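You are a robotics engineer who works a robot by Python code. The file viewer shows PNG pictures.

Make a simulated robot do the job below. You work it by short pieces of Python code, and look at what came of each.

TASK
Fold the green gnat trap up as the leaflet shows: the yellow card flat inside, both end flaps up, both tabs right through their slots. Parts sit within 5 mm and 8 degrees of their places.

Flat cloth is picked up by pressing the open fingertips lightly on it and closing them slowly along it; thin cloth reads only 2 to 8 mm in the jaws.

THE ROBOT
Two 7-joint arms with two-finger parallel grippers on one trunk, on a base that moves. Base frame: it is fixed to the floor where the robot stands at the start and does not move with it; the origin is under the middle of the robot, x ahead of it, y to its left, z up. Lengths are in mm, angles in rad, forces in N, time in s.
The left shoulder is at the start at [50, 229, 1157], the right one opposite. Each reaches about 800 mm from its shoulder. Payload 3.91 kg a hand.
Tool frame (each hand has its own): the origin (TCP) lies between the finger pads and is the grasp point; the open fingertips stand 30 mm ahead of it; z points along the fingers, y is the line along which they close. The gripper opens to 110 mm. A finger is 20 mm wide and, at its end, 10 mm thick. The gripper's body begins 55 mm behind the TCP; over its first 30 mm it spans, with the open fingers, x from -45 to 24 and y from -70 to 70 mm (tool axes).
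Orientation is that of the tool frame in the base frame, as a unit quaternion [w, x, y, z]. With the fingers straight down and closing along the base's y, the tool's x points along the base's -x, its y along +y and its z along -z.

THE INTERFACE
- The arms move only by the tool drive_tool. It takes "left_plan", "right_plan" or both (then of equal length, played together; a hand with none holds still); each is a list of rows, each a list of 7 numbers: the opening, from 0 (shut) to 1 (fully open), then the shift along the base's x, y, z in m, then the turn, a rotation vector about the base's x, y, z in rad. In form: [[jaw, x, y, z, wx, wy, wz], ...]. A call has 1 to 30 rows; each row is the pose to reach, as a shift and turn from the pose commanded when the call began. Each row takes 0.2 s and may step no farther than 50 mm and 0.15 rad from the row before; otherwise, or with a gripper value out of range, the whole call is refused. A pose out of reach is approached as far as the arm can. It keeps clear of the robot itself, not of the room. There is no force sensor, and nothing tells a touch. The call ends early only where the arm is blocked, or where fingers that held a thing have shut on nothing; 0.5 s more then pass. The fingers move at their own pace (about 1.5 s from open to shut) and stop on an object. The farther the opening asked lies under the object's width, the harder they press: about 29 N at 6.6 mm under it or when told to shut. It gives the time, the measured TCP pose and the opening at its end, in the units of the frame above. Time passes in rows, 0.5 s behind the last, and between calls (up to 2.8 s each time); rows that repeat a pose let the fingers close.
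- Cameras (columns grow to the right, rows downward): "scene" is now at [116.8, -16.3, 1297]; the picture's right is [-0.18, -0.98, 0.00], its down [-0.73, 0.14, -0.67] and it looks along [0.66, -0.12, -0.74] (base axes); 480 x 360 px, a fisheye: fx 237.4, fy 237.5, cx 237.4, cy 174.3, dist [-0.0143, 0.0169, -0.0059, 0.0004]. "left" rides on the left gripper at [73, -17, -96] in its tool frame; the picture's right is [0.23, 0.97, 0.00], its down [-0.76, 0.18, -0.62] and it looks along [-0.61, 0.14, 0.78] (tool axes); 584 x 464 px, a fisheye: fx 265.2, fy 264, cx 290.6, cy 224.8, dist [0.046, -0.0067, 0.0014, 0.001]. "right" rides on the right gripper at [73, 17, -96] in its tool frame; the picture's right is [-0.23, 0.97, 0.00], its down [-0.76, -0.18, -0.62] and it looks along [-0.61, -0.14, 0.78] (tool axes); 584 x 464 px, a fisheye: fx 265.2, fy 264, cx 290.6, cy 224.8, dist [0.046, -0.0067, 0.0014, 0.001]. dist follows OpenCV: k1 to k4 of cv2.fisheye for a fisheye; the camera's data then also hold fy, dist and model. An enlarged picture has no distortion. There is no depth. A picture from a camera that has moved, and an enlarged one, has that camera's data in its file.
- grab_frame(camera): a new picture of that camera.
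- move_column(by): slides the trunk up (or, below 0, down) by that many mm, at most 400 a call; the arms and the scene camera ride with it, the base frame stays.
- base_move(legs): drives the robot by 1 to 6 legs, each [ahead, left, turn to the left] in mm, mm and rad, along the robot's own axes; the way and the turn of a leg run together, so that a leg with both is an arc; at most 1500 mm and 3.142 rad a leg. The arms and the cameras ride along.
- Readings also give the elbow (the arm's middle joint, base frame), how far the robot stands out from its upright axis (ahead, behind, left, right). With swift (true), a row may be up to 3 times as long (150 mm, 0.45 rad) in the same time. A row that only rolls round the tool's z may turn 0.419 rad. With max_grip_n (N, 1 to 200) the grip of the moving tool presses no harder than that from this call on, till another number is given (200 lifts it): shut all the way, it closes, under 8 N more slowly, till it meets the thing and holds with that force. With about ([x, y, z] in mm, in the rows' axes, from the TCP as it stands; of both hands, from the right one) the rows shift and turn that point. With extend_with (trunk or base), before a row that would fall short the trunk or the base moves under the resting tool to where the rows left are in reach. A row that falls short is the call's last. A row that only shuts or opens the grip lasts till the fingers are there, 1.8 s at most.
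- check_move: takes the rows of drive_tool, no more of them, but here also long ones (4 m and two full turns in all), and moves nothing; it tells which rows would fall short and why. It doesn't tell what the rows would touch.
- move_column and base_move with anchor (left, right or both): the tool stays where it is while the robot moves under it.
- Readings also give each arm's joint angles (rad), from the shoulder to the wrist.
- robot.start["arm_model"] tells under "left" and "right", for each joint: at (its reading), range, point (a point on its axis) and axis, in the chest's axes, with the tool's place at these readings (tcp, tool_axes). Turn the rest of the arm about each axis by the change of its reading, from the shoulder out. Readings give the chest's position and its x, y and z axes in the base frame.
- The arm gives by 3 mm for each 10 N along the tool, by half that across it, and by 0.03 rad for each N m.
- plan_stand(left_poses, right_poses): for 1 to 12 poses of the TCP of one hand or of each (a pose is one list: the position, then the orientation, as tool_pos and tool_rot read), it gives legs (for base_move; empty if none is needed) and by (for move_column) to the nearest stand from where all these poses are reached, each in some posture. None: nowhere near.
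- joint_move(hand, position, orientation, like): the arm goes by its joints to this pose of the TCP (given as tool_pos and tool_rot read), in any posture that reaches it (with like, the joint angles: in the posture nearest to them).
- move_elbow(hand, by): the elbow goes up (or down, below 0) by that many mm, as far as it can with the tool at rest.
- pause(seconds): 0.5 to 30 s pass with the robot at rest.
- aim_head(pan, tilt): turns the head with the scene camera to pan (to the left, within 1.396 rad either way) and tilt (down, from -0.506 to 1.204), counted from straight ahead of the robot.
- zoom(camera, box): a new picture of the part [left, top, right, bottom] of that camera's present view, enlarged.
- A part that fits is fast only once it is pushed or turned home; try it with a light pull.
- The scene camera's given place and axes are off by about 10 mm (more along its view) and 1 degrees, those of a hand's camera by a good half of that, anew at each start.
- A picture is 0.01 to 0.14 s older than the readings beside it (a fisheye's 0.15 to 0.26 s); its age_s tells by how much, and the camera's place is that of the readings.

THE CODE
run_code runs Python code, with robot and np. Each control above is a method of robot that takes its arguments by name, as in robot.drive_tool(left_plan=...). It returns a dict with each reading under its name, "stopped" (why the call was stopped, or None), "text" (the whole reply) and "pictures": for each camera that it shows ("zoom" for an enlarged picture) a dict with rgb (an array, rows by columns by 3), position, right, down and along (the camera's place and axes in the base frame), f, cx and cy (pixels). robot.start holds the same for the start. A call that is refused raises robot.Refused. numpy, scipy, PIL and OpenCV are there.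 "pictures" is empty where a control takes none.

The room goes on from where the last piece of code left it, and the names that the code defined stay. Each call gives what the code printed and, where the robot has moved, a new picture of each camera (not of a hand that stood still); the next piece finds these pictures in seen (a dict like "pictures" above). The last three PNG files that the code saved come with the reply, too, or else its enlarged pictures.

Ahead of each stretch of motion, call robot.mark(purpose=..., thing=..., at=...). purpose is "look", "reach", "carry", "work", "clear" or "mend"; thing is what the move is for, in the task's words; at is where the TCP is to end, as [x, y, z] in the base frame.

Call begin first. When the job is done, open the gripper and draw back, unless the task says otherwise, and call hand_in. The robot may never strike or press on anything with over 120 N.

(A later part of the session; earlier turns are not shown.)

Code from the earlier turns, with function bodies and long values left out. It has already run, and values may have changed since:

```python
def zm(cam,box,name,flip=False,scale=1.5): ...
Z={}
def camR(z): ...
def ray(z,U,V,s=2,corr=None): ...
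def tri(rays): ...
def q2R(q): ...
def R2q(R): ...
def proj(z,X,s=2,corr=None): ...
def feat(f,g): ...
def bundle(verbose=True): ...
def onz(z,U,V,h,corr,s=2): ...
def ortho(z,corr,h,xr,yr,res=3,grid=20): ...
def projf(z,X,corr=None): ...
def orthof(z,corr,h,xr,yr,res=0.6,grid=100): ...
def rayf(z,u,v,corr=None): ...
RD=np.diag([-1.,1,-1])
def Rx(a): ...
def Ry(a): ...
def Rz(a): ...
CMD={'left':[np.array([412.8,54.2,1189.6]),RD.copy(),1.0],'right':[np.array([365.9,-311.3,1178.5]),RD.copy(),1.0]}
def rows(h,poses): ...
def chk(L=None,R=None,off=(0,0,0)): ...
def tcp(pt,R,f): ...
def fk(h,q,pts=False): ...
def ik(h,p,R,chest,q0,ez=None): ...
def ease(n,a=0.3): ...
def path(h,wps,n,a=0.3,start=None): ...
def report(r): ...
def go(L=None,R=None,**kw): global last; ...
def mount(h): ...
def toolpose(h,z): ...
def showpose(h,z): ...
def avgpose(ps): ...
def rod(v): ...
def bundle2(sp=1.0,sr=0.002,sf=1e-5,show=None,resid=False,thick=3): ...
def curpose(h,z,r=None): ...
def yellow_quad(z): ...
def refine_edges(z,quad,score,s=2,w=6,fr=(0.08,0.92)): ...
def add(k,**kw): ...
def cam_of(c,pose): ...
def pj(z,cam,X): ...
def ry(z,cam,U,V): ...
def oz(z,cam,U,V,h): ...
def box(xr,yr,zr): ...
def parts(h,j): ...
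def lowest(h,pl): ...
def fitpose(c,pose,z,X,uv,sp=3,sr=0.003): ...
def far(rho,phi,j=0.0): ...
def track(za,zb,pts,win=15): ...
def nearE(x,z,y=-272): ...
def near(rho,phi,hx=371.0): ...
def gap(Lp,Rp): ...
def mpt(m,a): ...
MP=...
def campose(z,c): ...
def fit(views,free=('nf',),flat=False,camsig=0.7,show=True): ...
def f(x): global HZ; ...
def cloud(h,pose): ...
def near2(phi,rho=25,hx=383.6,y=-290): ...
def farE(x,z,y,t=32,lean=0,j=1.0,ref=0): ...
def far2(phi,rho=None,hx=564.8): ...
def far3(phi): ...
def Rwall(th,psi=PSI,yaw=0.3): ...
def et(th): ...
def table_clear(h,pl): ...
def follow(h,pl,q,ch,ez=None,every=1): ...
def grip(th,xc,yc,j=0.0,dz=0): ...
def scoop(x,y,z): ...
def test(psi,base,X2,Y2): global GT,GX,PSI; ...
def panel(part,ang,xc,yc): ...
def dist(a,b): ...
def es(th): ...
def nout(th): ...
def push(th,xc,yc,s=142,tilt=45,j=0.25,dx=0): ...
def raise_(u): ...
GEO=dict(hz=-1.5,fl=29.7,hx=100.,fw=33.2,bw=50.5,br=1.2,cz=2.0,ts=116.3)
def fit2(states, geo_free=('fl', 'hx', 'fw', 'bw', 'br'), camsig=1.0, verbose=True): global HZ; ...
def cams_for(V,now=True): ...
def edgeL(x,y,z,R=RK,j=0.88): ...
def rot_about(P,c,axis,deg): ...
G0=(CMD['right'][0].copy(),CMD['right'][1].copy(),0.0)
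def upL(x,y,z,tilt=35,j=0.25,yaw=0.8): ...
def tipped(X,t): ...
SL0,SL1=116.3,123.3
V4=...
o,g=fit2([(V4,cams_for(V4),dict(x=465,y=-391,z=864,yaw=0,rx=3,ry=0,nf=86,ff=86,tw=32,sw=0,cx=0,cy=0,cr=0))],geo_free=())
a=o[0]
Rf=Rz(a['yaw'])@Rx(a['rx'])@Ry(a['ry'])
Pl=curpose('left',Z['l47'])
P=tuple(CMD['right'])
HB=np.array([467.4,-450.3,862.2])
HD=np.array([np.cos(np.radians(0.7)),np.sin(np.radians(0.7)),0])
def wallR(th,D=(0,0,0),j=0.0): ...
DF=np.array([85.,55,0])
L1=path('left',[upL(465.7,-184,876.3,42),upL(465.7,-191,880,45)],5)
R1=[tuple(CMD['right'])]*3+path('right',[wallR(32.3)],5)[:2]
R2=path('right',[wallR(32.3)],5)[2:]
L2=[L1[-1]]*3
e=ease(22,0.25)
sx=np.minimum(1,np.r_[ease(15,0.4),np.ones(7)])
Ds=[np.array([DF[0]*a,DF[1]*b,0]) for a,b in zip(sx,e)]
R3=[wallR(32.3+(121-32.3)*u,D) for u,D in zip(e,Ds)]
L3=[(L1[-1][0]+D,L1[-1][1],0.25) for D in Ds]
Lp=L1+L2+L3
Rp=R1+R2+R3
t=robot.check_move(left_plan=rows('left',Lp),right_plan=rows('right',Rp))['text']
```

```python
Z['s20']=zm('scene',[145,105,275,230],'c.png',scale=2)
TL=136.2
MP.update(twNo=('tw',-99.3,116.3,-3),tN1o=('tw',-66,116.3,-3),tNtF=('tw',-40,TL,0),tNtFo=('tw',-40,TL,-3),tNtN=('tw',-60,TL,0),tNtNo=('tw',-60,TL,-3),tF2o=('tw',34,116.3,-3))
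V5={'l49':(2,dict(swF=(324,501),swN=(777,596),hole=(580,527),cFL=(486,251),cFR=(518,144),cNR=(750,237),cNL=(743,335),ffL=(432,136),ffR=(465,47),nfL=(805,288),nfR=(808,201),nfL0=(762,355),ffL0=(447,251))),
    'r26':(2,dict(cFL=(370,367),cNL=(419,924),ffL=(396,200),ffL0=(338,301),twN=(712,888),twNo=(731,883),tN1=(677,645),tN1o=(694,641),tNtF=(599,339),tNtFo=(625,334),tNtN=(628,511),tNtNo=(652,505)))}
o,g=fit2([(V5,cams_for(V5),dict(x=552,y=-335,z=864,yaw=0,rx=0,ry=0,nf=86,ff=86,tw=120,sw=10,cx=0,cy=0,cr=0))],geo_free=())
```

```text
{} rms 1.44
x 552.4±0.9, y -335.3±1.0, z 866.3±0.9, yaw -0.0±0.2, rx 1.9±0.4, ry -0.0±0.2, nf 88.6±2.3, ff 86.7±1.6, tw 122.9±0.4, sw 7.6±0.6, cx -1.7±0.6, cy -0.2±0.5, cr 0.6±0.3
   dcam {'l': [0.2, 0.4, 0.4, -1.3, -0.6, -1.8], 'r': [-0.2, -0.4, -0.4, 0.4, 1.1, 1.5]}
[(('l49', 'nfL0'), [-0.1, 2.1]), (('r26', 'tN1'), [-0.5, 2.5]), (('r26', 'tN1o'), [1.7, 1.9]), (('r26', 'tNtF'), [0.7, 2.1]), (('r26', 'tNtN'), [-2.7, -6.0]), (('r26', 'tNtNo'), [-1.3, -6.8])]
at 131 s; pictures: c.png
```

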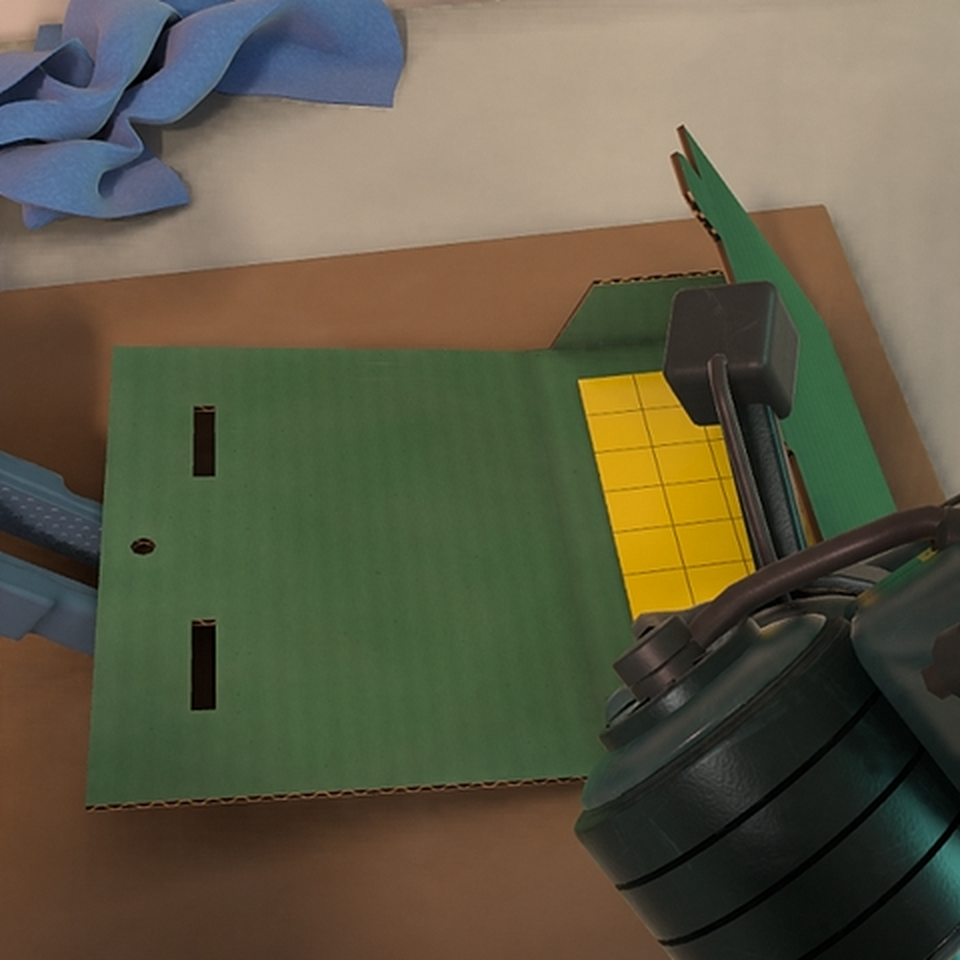

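```python
HA=np.array([552.2,-275.3,862.7])
def pushL(th,tilt,m,dy=0,yaw=0.3,dx=0):
    R=Rz(yaw)@Rx(-tilt)@Rz(90)@RD
    if th<90-tilt: E=HA+151.8*es(th)+1.7*nout(th)+m*R[:,2]
    else: E=HA+(151.8-m)*es(th)+1.7*nout(th)
    return (tcp(E+[dx,-dy,0],R,(9.6,0,30)),R,0.25)
print(CMD['left'][0],pushL(11.3,45,14.5)[0])
n=24; ths=11.3+(62-11.3)*ease(n,0.35); tl=np.r_[45*(1-ease(10,0.35)),np.zeros(n-10)]
Lp=[pushL(th,t,14.5,dy=np.interp(th,[11.3,14,30,50],[0.3,2,2,0])) for th,t in zip(ths,tl)]
t=robot.check_move(left_plan=rows('left',Lp+[pushL(85,0,12),pushL(100,20,10),pushL(112,35,10),pushL(123,35,10)]))['text']; print(t,gap(Lp[-1:]+[pushL(85,0,12),pushL(100,20,10),pushL(112,35,10),pushL(123,35,10)],[CMD['right']]*5))
if 'every row' in t:
    robot.mark(purpose='work',thing='wall with the slots',at=pushL(122,35,10)[0].tolist())
    r=go(L=Lp); last=robot.pause(seconds=0.5)
    Z['l50']=zm('left',[60,0,520,290],'a.png',scale=2); showpose('left',Z['l50'])
    Z['r27']=zm('right',[100,0,420,290],'b.png',scale=2); showpose('right',Z['r27'])
```

```text
[ 550.3 -108.   894.4] [ 552.1 -108.4  894.9]
every row is in reach [67, 40, 38, 25, 15]
left cmd [ 552.1 -192.9 1011.4] read-cmd [-0.1  0.7  1.1] rot [0.1 0.1 0. ] w 27.4 q [1.766, 0.234, -1.719, 1.321, -1.361, 1.522, -0.494] elbow [391.1, 60.1, 1212.0]
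right cmd [ 460.4 -358.9  925.9] read-cmd [-0.4  1.1  0.6] rot [-0.  -0.  -0.3] w 2.2 q [1.695, 0.384, -2.142, 2.229, 0.677, -1.784, -1.417] elbow [380.6, -548.3, 1182.5]
stopped: None t 136.3 chest [39.8, -218.8, 1154.8] [45.1, -219.8, -0.007]
left cam-derived [ 551.7 -191.6 1011.7] minus cmd [-0.5  1.4  0.3] [-0.0, -0.02, 0.03]
right cam-derived [ 461.1 -357.2  925.7] minus cmd [ 0.8  1.7 -0.3] [-0.2, -0.02, -0.17]
at 137 s; pictures: scene, left, a.png, b.png
```

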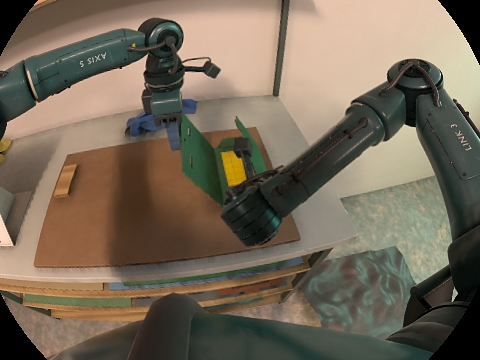

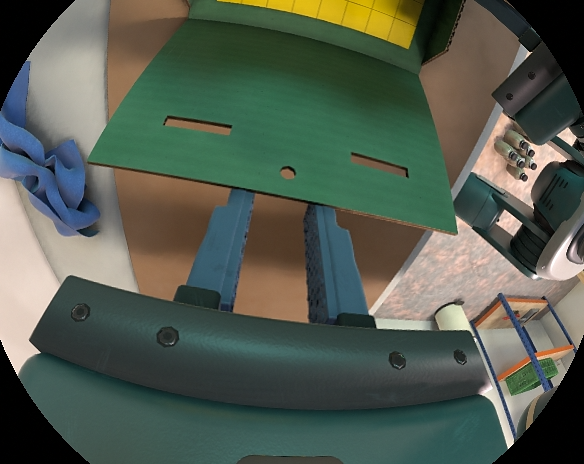

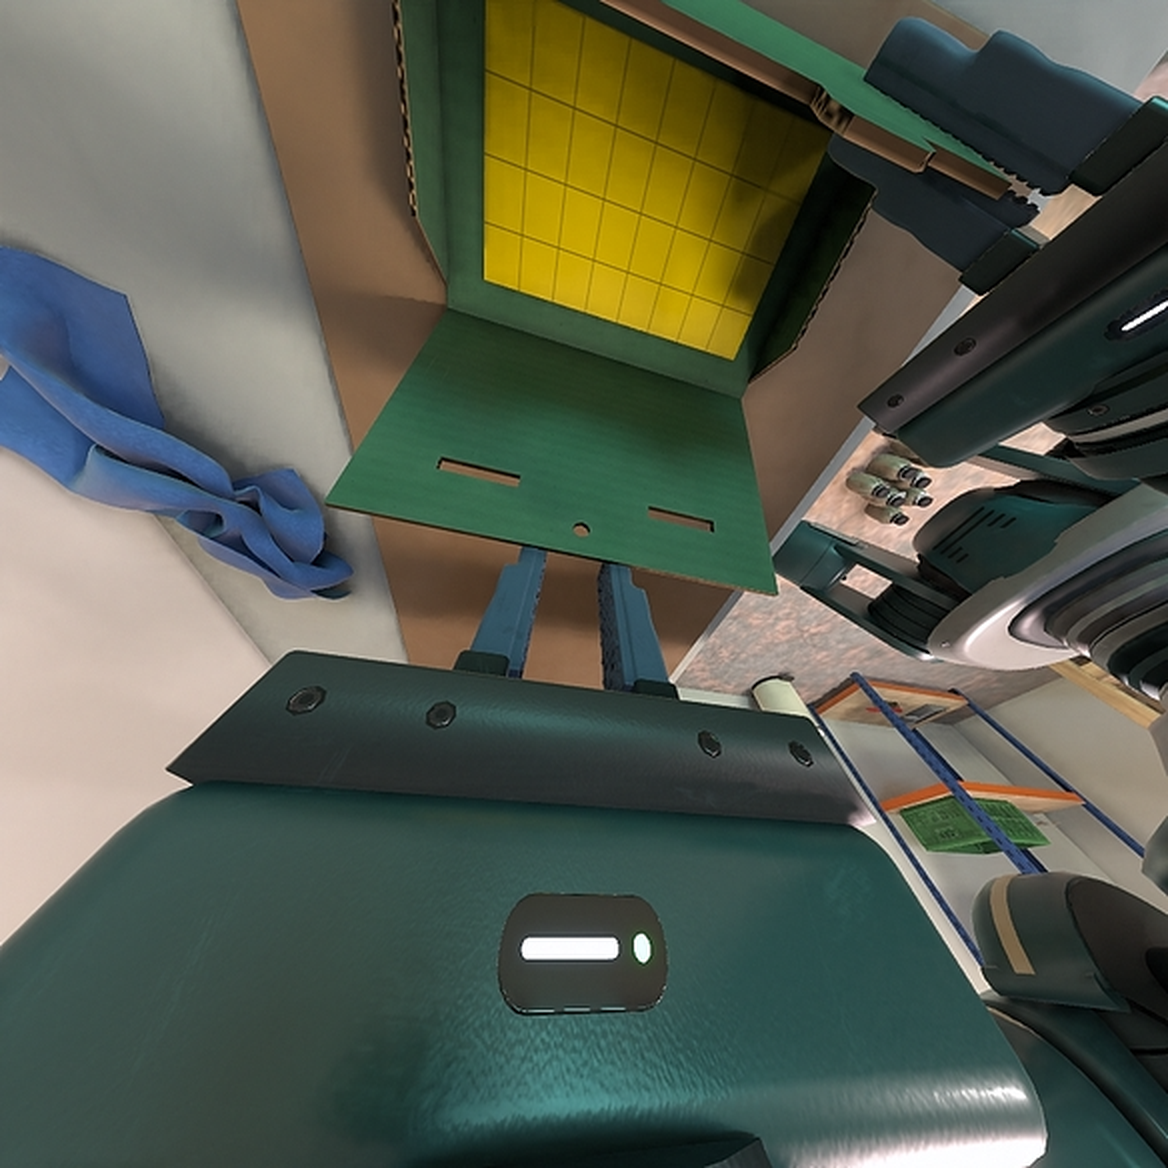

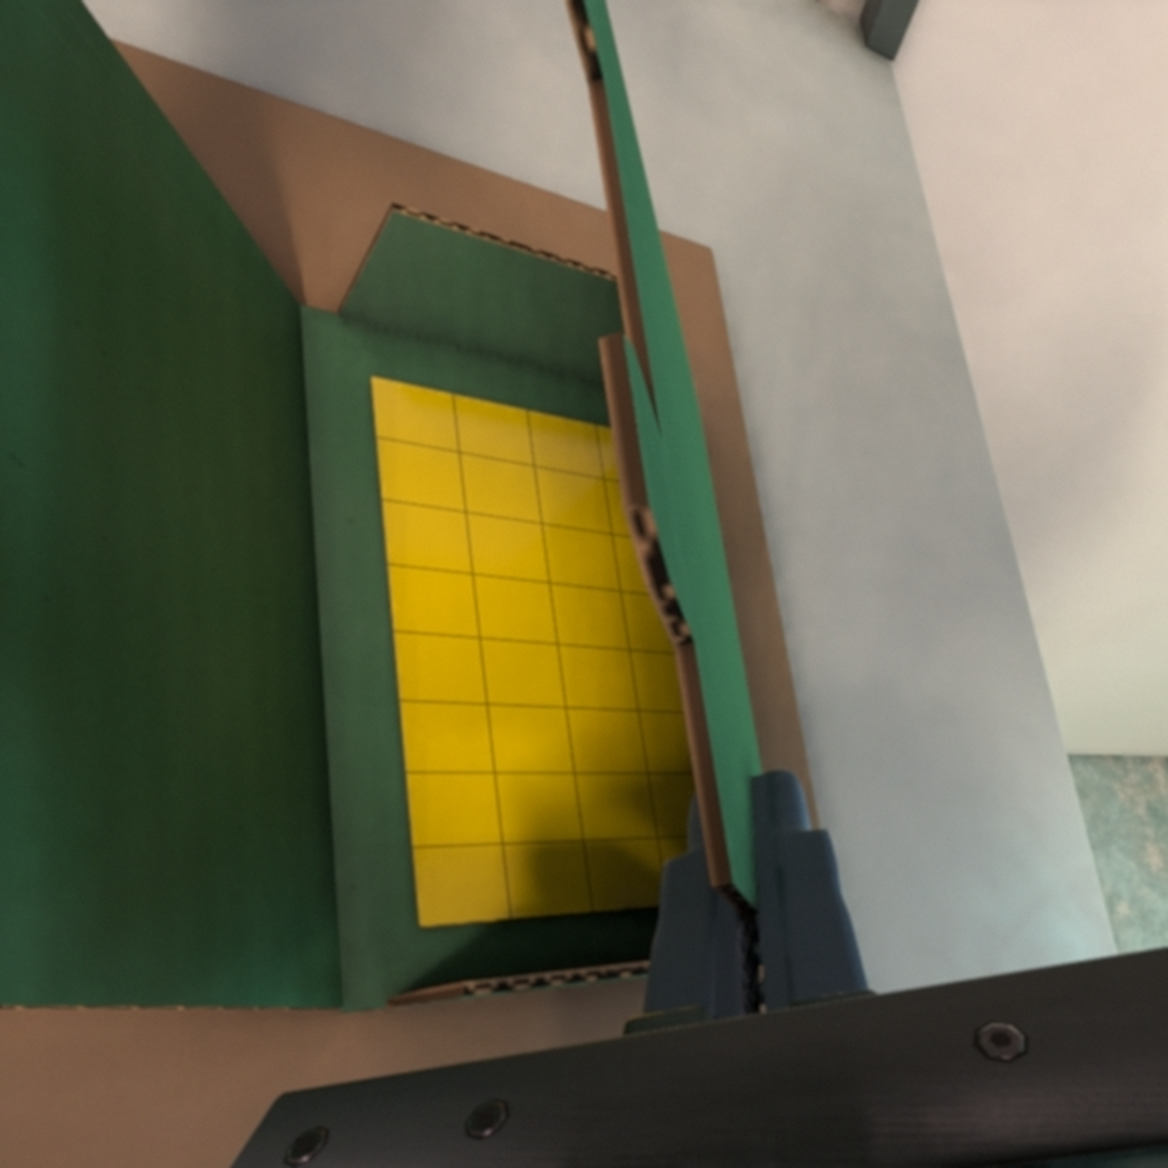

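```python
cam=cam_of('l',toolpose('left',Z['l40']))
print([oz(Z['l40'],cam,*uv,864)[:2] for uv in [(888,379),(890,339),(876,316),(800,288),(781,303),(774,338)]])
cam=cam_of('l',toolpose('left',Z['l41']))
print([oz(Z['l41'],cam,*((np.array(uv)+.5)*2/1.3-.5),864)[:2] for uv in [(445,287),(287,228),(291,170),(272,137),(163,96),(135,115),(127,168)]])
Z['l51']=zm('left',[150,0,480,200],'a.png',scale=2)
V6={'l50':(2,dict(swF=(327,502),swN=(776,593),hole=(582,530),cFL=(484,278),cNL=(735,360),ffL=(416,217),ffL0=(447,286),nfL=(793,349),nfL0=(748,381))),
    'r27':(2,dict(cFL=(372,376),cNL=(420,927),ffL=(393,211),ffL0=(339,311),twN=(712,888),twNo=(731,883),tN1=(677,645),tN1o=(694,641)))}
o,g=fit2([(V6,cams_for(V6),dict(x=552,y=-335,z=864,yaw=0,rx=0,ry=0,nf=86,ff=86,tw=120,sw=62,cx=0,cy=0,cr=0))],geo_free=())
```

```text
[array([ 397.4, -574.6]), array([ 398.1, -587.5]), array([ 402.7, -593.1]), array([ 424.7, -592.7]), array([ 429.3, -585.7]), array([ 429.8, -574.1])]
[array([ 363.8, -574. ]), array([ 397.4, -574. ]), array([ 397.8, -587.4]), array([ 402.4, -593.2]), array([ 424.8, -592.9]), array([ 429.6, -586.3]), array([ 429.7, -574. ])]
{} rms 0.54
x 553.0±1.0, y -336.1±1.0, z 865.9±1.0, yaw -0.1±0.2, rx -1.0±0.6, ry -0.4±0.3, nf 83.9±3.0, ff 88.9±2.2, tw 120.8±0.6, sw 62.2±0.7, cx -2.2±0.7, cy 0.0±0.6, cr 0.3±0.3
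   dcam {'l': [0.0, 0.1, 0.2, 0.3, -0.4, -0.9], 'r': [-0.0, -0.1, -0.2, -0.3, 0.6, 0.7]}
[]
at 137 s; pictures: a.png
```

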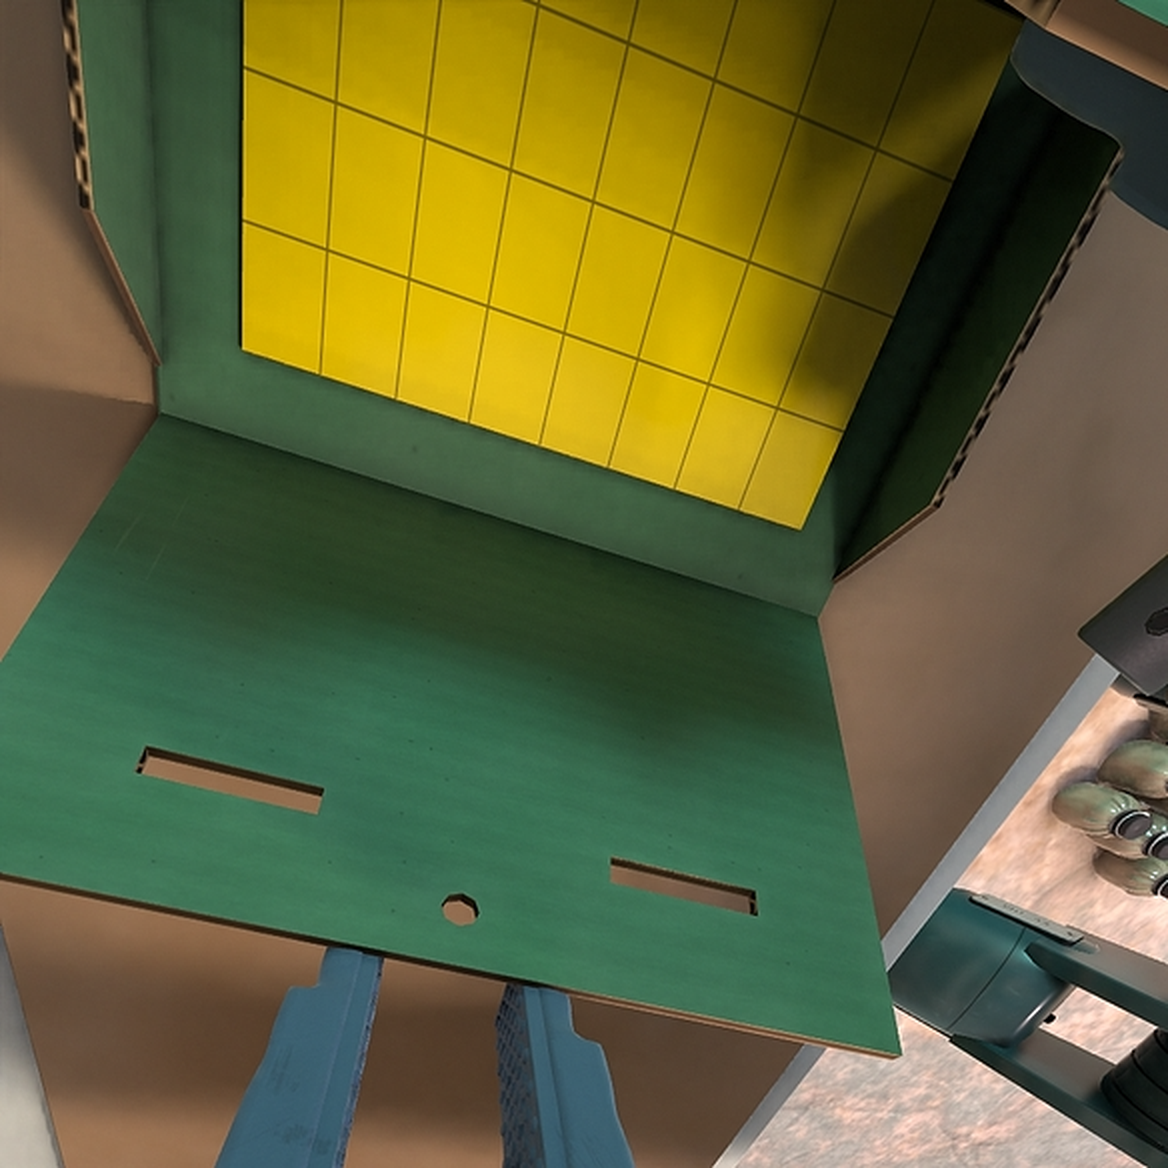

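```python
TL=135.7
MP.update(tNtF=('tw',-38.7,TL,0),tNtFo=('tw',-38.7,TL,-3),tNtN=('tw',-61.1,TL,0),tNtNo=('tw',-61.1,TL,-3))
n=16; e=ease(n,0.35); ths=62+(107.5-62)*e
Lp=[pushL(th,np.interp(th,[75,107.5],[0,30]),np.interp(th,[62,90],[14.5,10])) for th in ths]
Rp=[wallR(121+3.7*u,DF) for u in np.r_[ease(10),np.ones(n-10)]]
r=go(L=Lp,R=Rp); last=robot.pause(seconds=0.5)
Z['l52']=zm('left',[110,20,470,260],'a.png',scale=2); showpose('left',Z['l52'])
Z['r28']=zm('right',[140,0,360,230],'b.png',scale=2); showpose('right',Z['r28'])
Z['s21']=zm('scene',[195,95,285,200],'c.png',scale=2)
```

```text
left cmd [ 552.1 -293.  1019.6] read-cmd [-0.4  0.5  1. ] rot [ 0.   0.  -0.3] w 27.3 q [1.6, 0.229, -1.522, 1.318, -1.307, 1.171, -0.518] elbow [394.8, 59.3, 1165.9]
right cmd [ 460.3 -354.9  923.4] read-cmd [ 0.4 -0.3  0.9] rot [-0.4 -0.1 -0.3] w 2.2 q [1.684, 0.33, -2.15, 2.192, 0.7, -1.827, -1.436] elbow [385.3, -533.7, 1178.5]
stopped: None t 140.2 chest [39.8, -218.6, 1154.8] [45.1, -219.9, -0.007]
left cam-derived [ 551.3 -293.6 1019.6] minus cmd [-0.8 -0.6  0. ] [-0.02, 0.02, -0.27]
right cam-derived [ 461.4 -354.3  922.8] minus cmd [ 1.1  0.7 -0.6] [-0.23, -0.22, -0.25]
at 141 s; pictures: scene, right, left, a.png, b.png, c.png
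```

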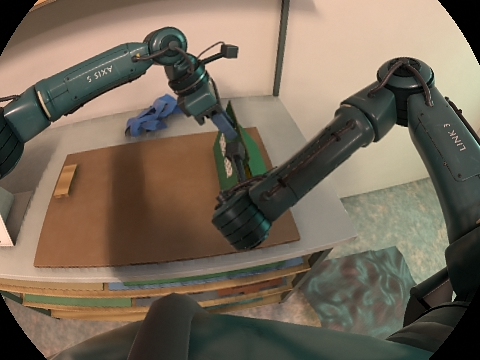

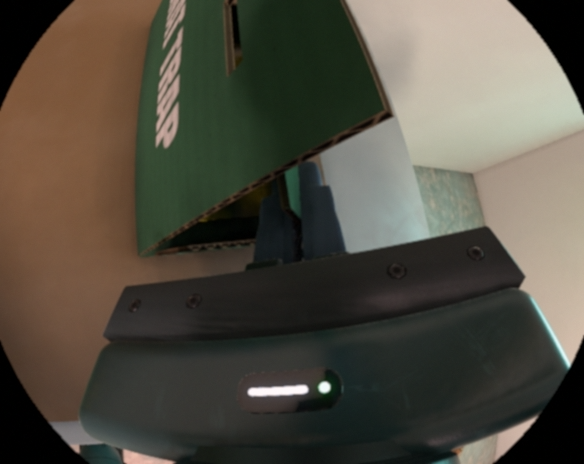

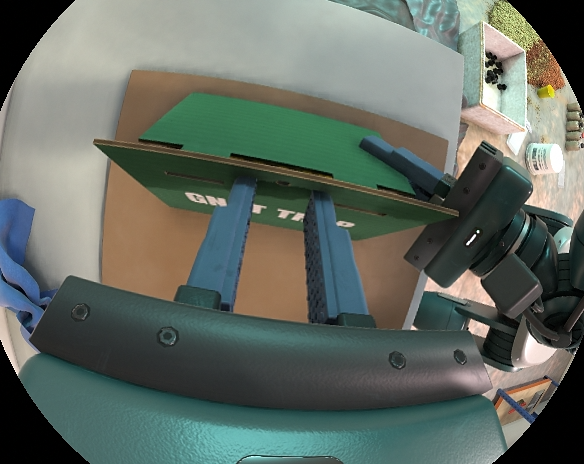

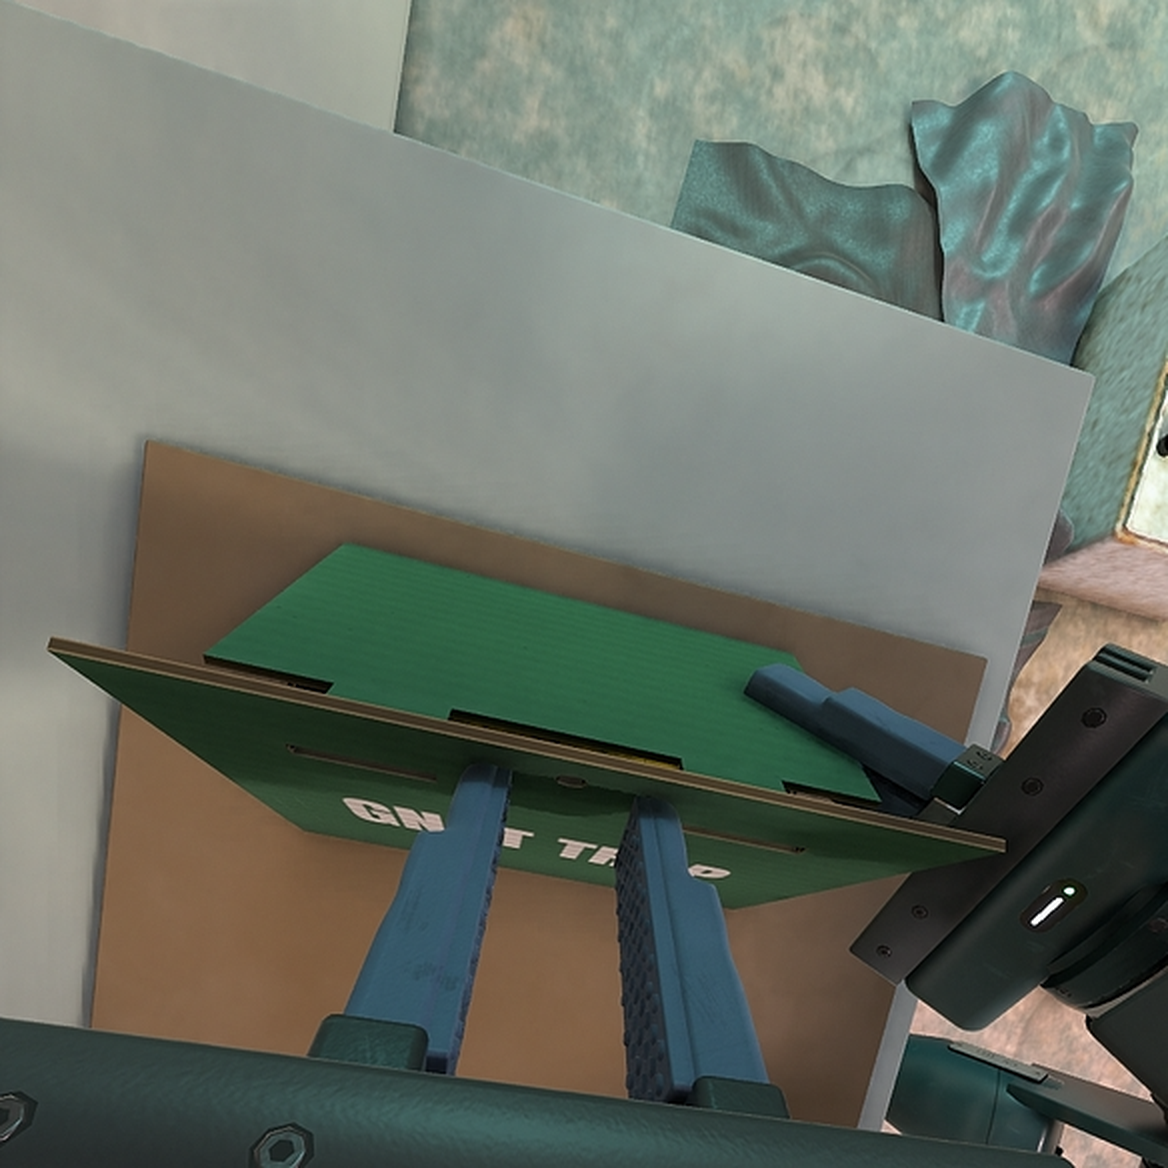

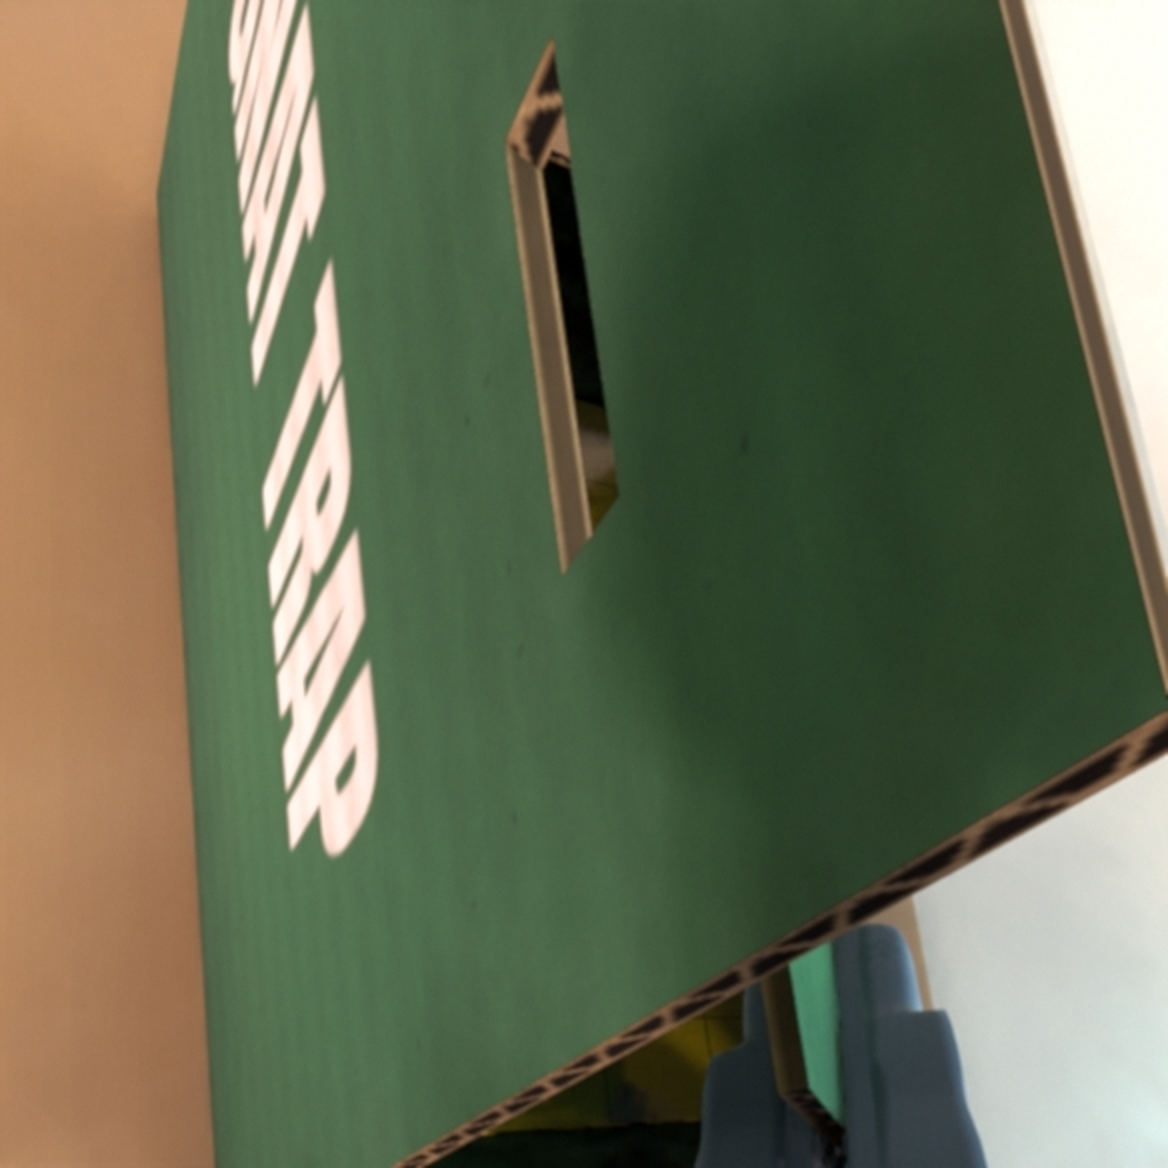

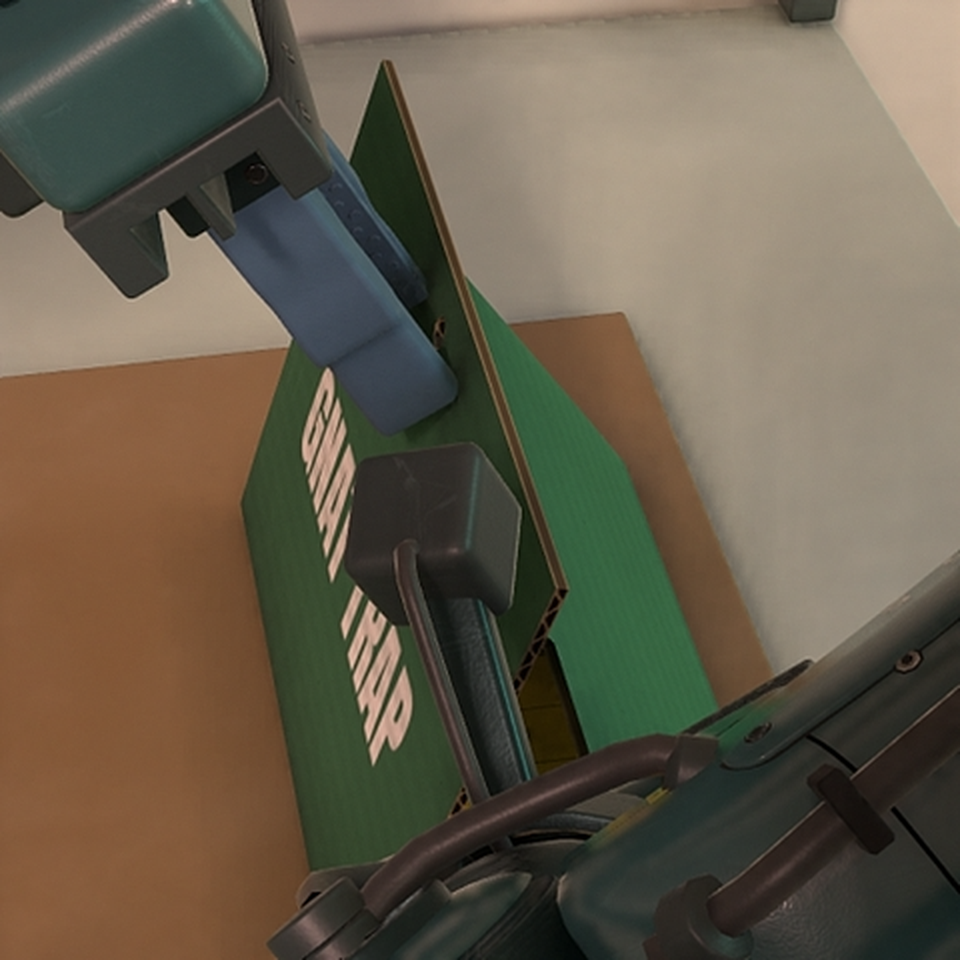

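```python
def outer(n): m=MP[n]; return (m[0],m[1],GEO['ts'] if (m[0]=='tw' and m[2]==116.3) else m[2],-3)
TABR=dict(twN=(712,888),twNo=(731,883),tN1=(677,645),tN1o=(694,641),tNtF=(599,339),tNtFo=(625,334),tNtN=(628,511),tNtNo=(652,505))
V7={'r27':(2,TABR),
    'r28':(2,{outer('sN1'):(553,40),outer('sN2'):(507,142),outer('sN3'):(562,575),outer('sN4'):(619,495),'twN':(782,1097),'twNo':(808,1090)}),
    'l52':(2,{'swF':(52,638),outer('swF'):(49,650),'swN':(1004,841),outer('swN'):(1005,853),outer('twF'):(205,654),outer('tF1'):(335,683),outer('tF2'):(451,709),outer('tN2'):(681,758),outer('tN1'):(782,780),outer('twN'):(881,801),outer('sF1'):(285,744),outer('sN4'):(806,847),outer('hole'):(571,782)}),
    's21':(2,{'swF':(390,60),outer('swF'):(382,62),'swN':(568,588),outer('swN'):(557,590),outer('twN'):(553,640)})}
C7=cams_for({k:v for k,v in V7.items() if k!='r27'}); C7['r27']=C7['r28']
o,g=fit2([(V7,C7,dict(x=552,y=-335,z=864,yaw=0,rx=0,ry=0,tw=124.7,sw=107.5))],geo_free=())
def tab_in_slot(a,ts=(135.7,)):
    for t in ts:
        for nn in (0,-3):
            X=mpt(('tw',0,t,nn),a)-mpt(('sw',0,0,0),a); print('t',t,'face',nn,'s',round(X@es(a['sw']),1),'depth past inner face',round(X@nout(a['sw']),1))
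tab_in_slot(o[0])
```

```text
{} rms 6.52
x 552.7±0.9, y -335.2±1.2, z 865.5±0.8, yaw -0.1±0.1, rx 1.5±0.4, ry -0.0±0.2, tw 125.9±0.1, sw 106.6±0.1
   dcam {'l': [0.2, -0.1, 0.2, 1.0, -1.0, -0.6], 'r': [-0.2, 0.5, -0.7, -0.1, -0.2, 1.4], 's': [0.0, -0.4, 0.5, -2.4, 0.1, -1.4]}
[(('r27', 'tN1'), [-1.0, 3.0]), (('r27', 'tN1o'), [1.2, 2.4]), (('r28', 'twN'), [-2.1, -0.9]), (('l52', ('sw', -67.7, 123.3, -3)), [1.7, 1.9]), (('s21', ('sw', -99.3, 151.8, -3)), [-1.5, -2.0]), (('s21', ('tw', -99.3, np.float64(116.7209642146893), -3)), [16.7, 56.1])]
t 135.7 face 0 s 115.8 depth past inner face -5.4
t 135.7 face -3 s 118.2 depth past inner face -7.2
at 141 s; pictures: none, as the robot has not moved
```

```python
V7['s21'][1].pop(outer('twN'))
V7['s21'][1][('sw',99.3,0,-3)]=(240,503); V7['s21'][1][('tw',99.3,0,-3)]=(626,462)
V7['l52'][1][('sw',99.3,0,-3)]=(303,832); V7['l52'][1][('tw',99.3,0,-3)]=(347,543); V7['r28'][1][('sw',99.3,0,-3)]=(156,195)
o,g=fit2([(V7,C7,dict(x=552,y=-335,z=864,yaw=0,rx=0,ry=0,tw=124.7,sw=107.5))],geo_free=()); tab_in_slot(o[0]); a1=o[0]
o,g=fit2([(V7,C7,dict(x=552,y=-335,z=864,yaw=0,tw=124.7,sw=107.5))],geo_free=()); tab_in_slot(o[0])
```

```text
{} rms 0.85
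x 552.6±0.9, y -336.3±0.9, z 865.6±0.8, yaw -0.1±0.1, rx 1.1±0.2, ry -0.0±0.1, tw 126.0±0.1, sw 106.5±0.1
   dcam {'l': [0.1, 0.1, 0.2, -1.1, -0.7, -1.1], 'r': [-0.4, 0.3, -0.9, 0.2, -1.0, 2.3], 's': [0.3, -0.4, 0.5, -0.3, -0.0, -2.0]}
[(('r27', 'twNo'), [2.1, 0.2]), (('r27', 'tN1'), [-0.6, 3.0]), (('r27', 'tN1o'), [1.6, 2.4]), (('r28', 'twNo'), [1.9, -0.6]), (('l52', ('sw', -67.7, 123.3, -3)), [1.6, 1.8])]
t 135.7 face 0 s 115.7 depth past inner face -5.3
t 135.7 face -3 s 118.1 depth past inner face -7.2
{} rms 1.14
x 552.4±0.7, y -339.5±0.9, z 866.3±0.8, yaw -0.0±0.1, tw 126.0±0.1, sw 106.7±0.1
   dcam {'l': [-0.0, 0.2, 0.4, -10.4, -0.4, -0.3], 'r': [-0.4, -0.4, -0.8, -12.3, 0.7, 2.1], 's': [0.4, 0.2, 0.2, -7.9, 0.1, -1.2]}
[(('r27', 'twNo'), [2.4, 0.2]), (('r27', 'tN1'), [-0.5, 2.7]), (('r27', 'tN1o'), [1.7, 2.0]), (('r27', 'tNtFo'), [-0.7, -2.3]), (('r27', 'tNtN'), [-2.1, 0.2]), (('r28', 'twNo'), [2.4, -0.6]), (('l52', ('sw', -67.7, 123.3, -3)), [1.6, 1.6]), (('l52', ('tw', 99.3, 0, -3)), [-0.1, -3.0]), (('s21', ('tw', 99.3, 0, -3)), [1.9, -0.8])]
t 135.7 face 0 s 115.8 depth past inner face -5.1
t 135.7 face -3 s 118.2 depth past inner face -6.9
at 141 s; pictures: none, as the robot has not moved
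```

```python
e=ease(6,0.4)
Lp=[pushL(107.5+3.3*u,30+2*u,10+1.5*u) for u in e]
Rp=[wallR(124.7-1.4*u,DF) for u in np.r_[ease(3),1,1,1]]
r=go(L=Lp,R=Rp); last=robot.pause(seconds=0.5)
Z['l53']=zm('left',[110,20,470,260],'a.png',scale=2); showpose('left',Z['l53'])
Z['r29']=zm('right',[140,0,360,230],'b.png',scale=2); showpose('right',Z['r29'])
```

```text
left cmd [ 552.1 -299.5 1014.8] read-cmd [-0.1 -0.4  0.7] rot [-0.   0.4 -0.2] w 27.4 q [1.576, 0.223, -1.513, 1.312, -1.307, 1.14, -0.525] elbow [397.9, 54.2, 1157.9]
right cmd [ 460.4 -356.4  924.4] read-cmd [-0.4  1.4  1.3] rot [-0.2 -0.1  0. ] w 2.2 q [1.688, 0.351, -2.149, 2.211, 0.684, -1.81, -1.428] elbow [382.5, -541.1, 1180.9]
stopped: None t 142.2 chest [39.8, -218.6, 1154.8] [45.1, -219.9, -0.007]
left cam-derived [ 553.  -299.2 1014.4] minus cmd [ 0.9  0.3 -0.4] [-0.05, 0.18, -0.12]
right cam-derived [ 461.  -355.4  924.1] minus cmd [ 0.7  1.  -0.3] [-0.25, -0.29, -0.02]
at 143 s; pictures: scene, left, a.png, b.png
```

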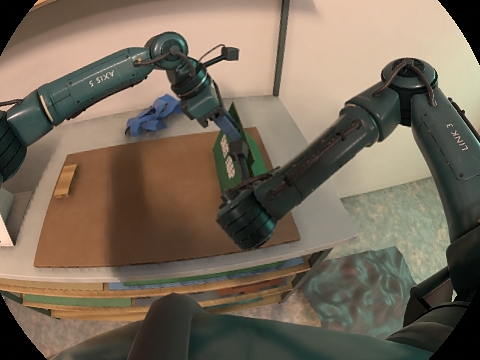

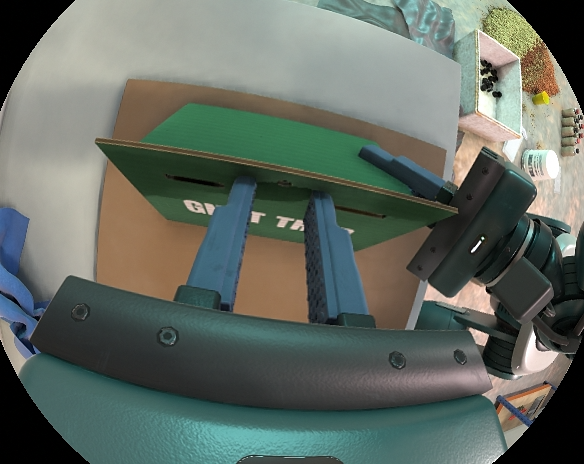

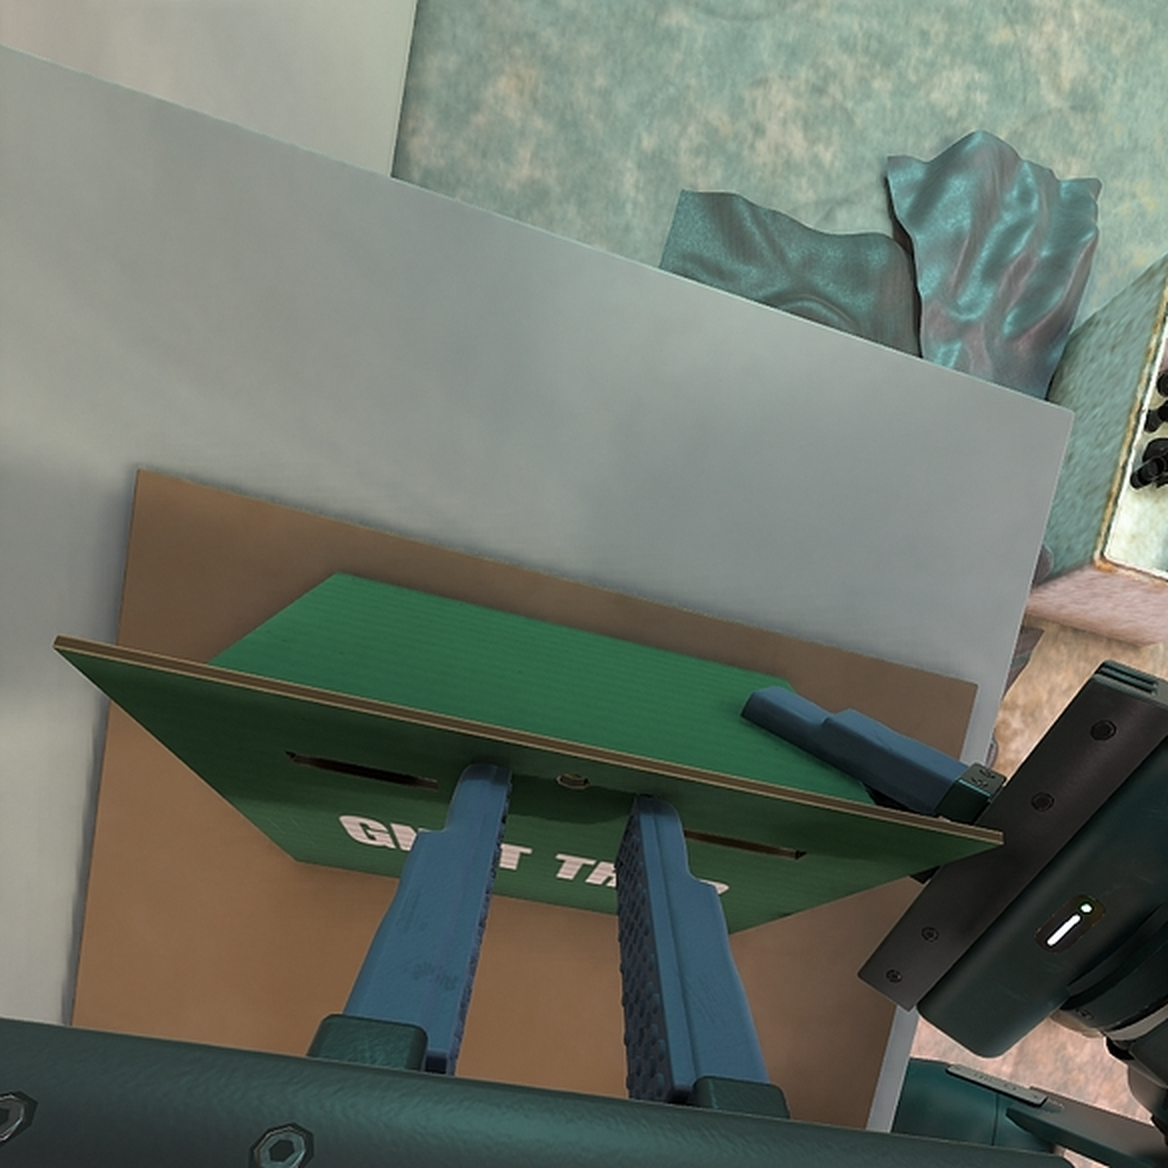

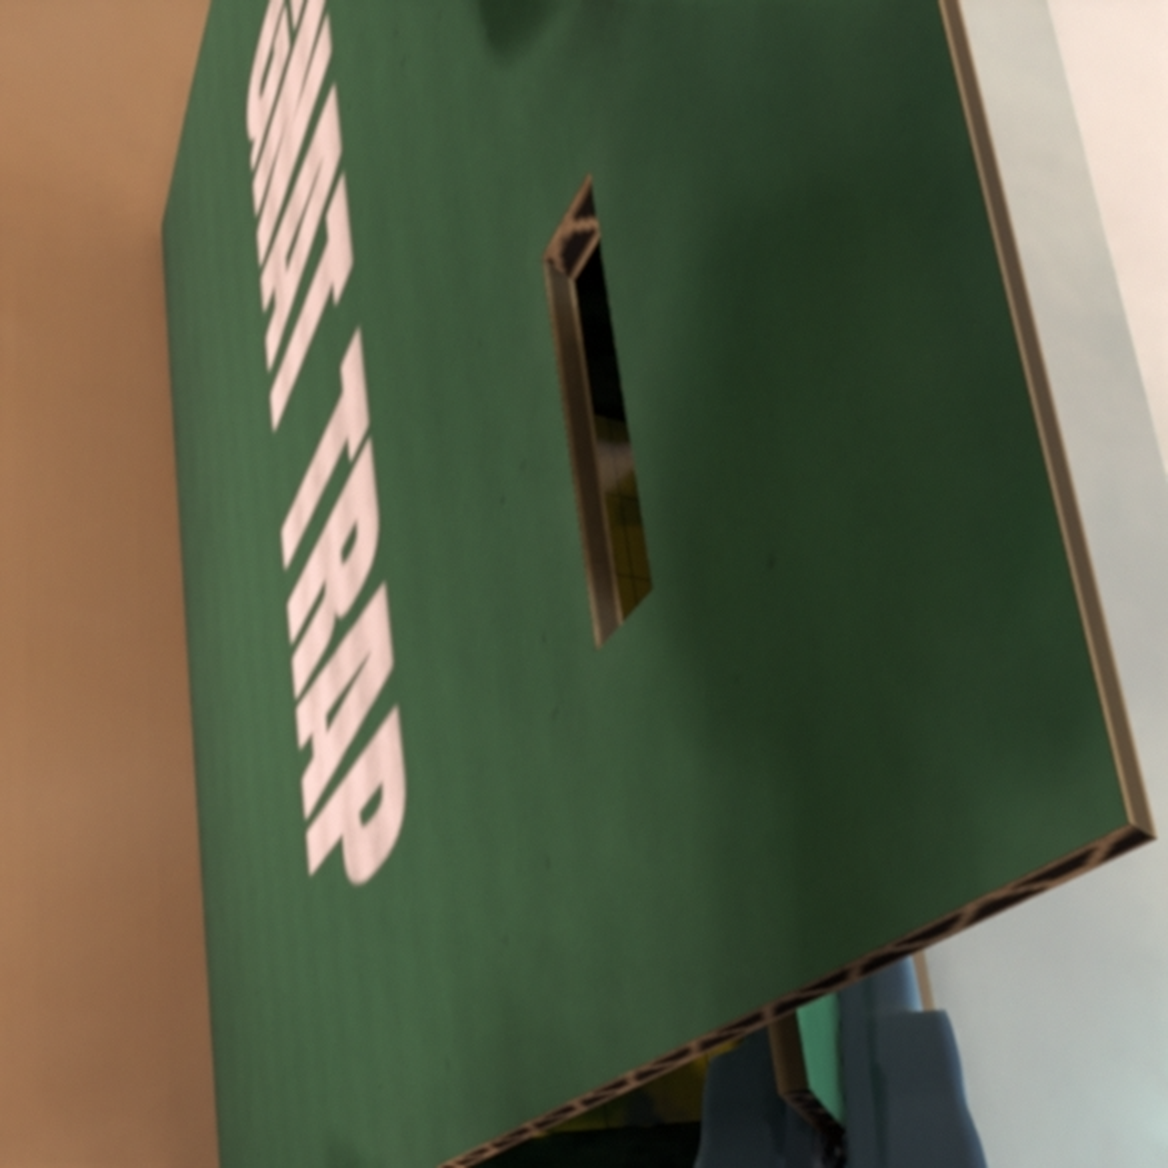

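```python
I=(np.zeros(3),np.eye(3))
print({n:pj(Z['r29'],I,ry(Z['r27'],I,*uv)[1]).round().tolist() for n,uv in TABR.items()})
V8={'r27':(2,TABR),
    'r29':(2,{outer('sN1'):(590,172),outer('sN2'):(543,257),outer('sN3'):(598,649),outer('sN4'):(654,587),outer('swN'):(1127,822),'swN':(1156,837),('sw',99.3,0,-3):(161,230)}),
    'l53':(2,{'swF':(58,635),outer('swF'):(54,646),'swN':(1001,832),outer('swN'):(1003,843),outer('sF1'):(286,751),outer('sN4'):(808,852),outer('hole'):(572,781),('sw',99.3,0,-3):(298,862),('tw',99.3,0,-3):(335,573)})}
C8=cams_for({k:v for k,v in V8.items() if k!='r27'}); C8['r27']=C8['r29']
o,g=fit2([(V8,C8,dict(x=552,y=-335,z=864,yaw=0,rx=0,ry=0,tw=124.7,sw=110))],geo_free=()); tab_in_slot(o[0])
zm('left',[155,145,235,215],'a.png',scale=1.5); zm('left',[330,180,400,240],'b.png',scale=1.5)
```

```text
{'twN': [778.0, 1095.0], 'twNo': [806.0, 1088.0], 'tN1': [727.0, 742.0], 'tN1o': [752.0, 736.0], 'tNtF': [614.0, 296.0], 'tNtFo': [651.0, 289.0], 'tNtN': [656.0, 547.0], 'tNtNo': [691.0, 538.0]}
{} rms 1.02
x 553.0±0.9, y -335.6±1.1, z 865.0±0.8, yaw 0.2±0.2, rx -0.0±0.3, ry -0.2±0.2, tw 123.4±0.1, sw 111.0±0.1
   dcam {'l': [-0.2, 0.5, 0.3, -0.7, -0.6, -3.3], 'r': [0.2, -0.5, -0.3, 1.2, 1.1, 2.1]}
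[(('r27', 'twNo'), [1.9, -0.9]), (('r27', 'tN1'), [-0.6, 2.4]), (('r27', 'tN1o'), [1.5, 1.8]), (('r29', ('sw', -67.7, 123.3, -3)), [-2.0, 1.5]), (('r29', ('sw', 99.3, 0, -3)), [0.0, -3.5]), (('l53', ('tw', 99.3, 0, -3)), [1.7, -2.3])]
t 135.7 face 0 s 120.9 depth past inner face 0.2
t 135.7 face -3 s 123.4 depth past inner face -1.5
at 143 s; pictures: a.png, b.png
```

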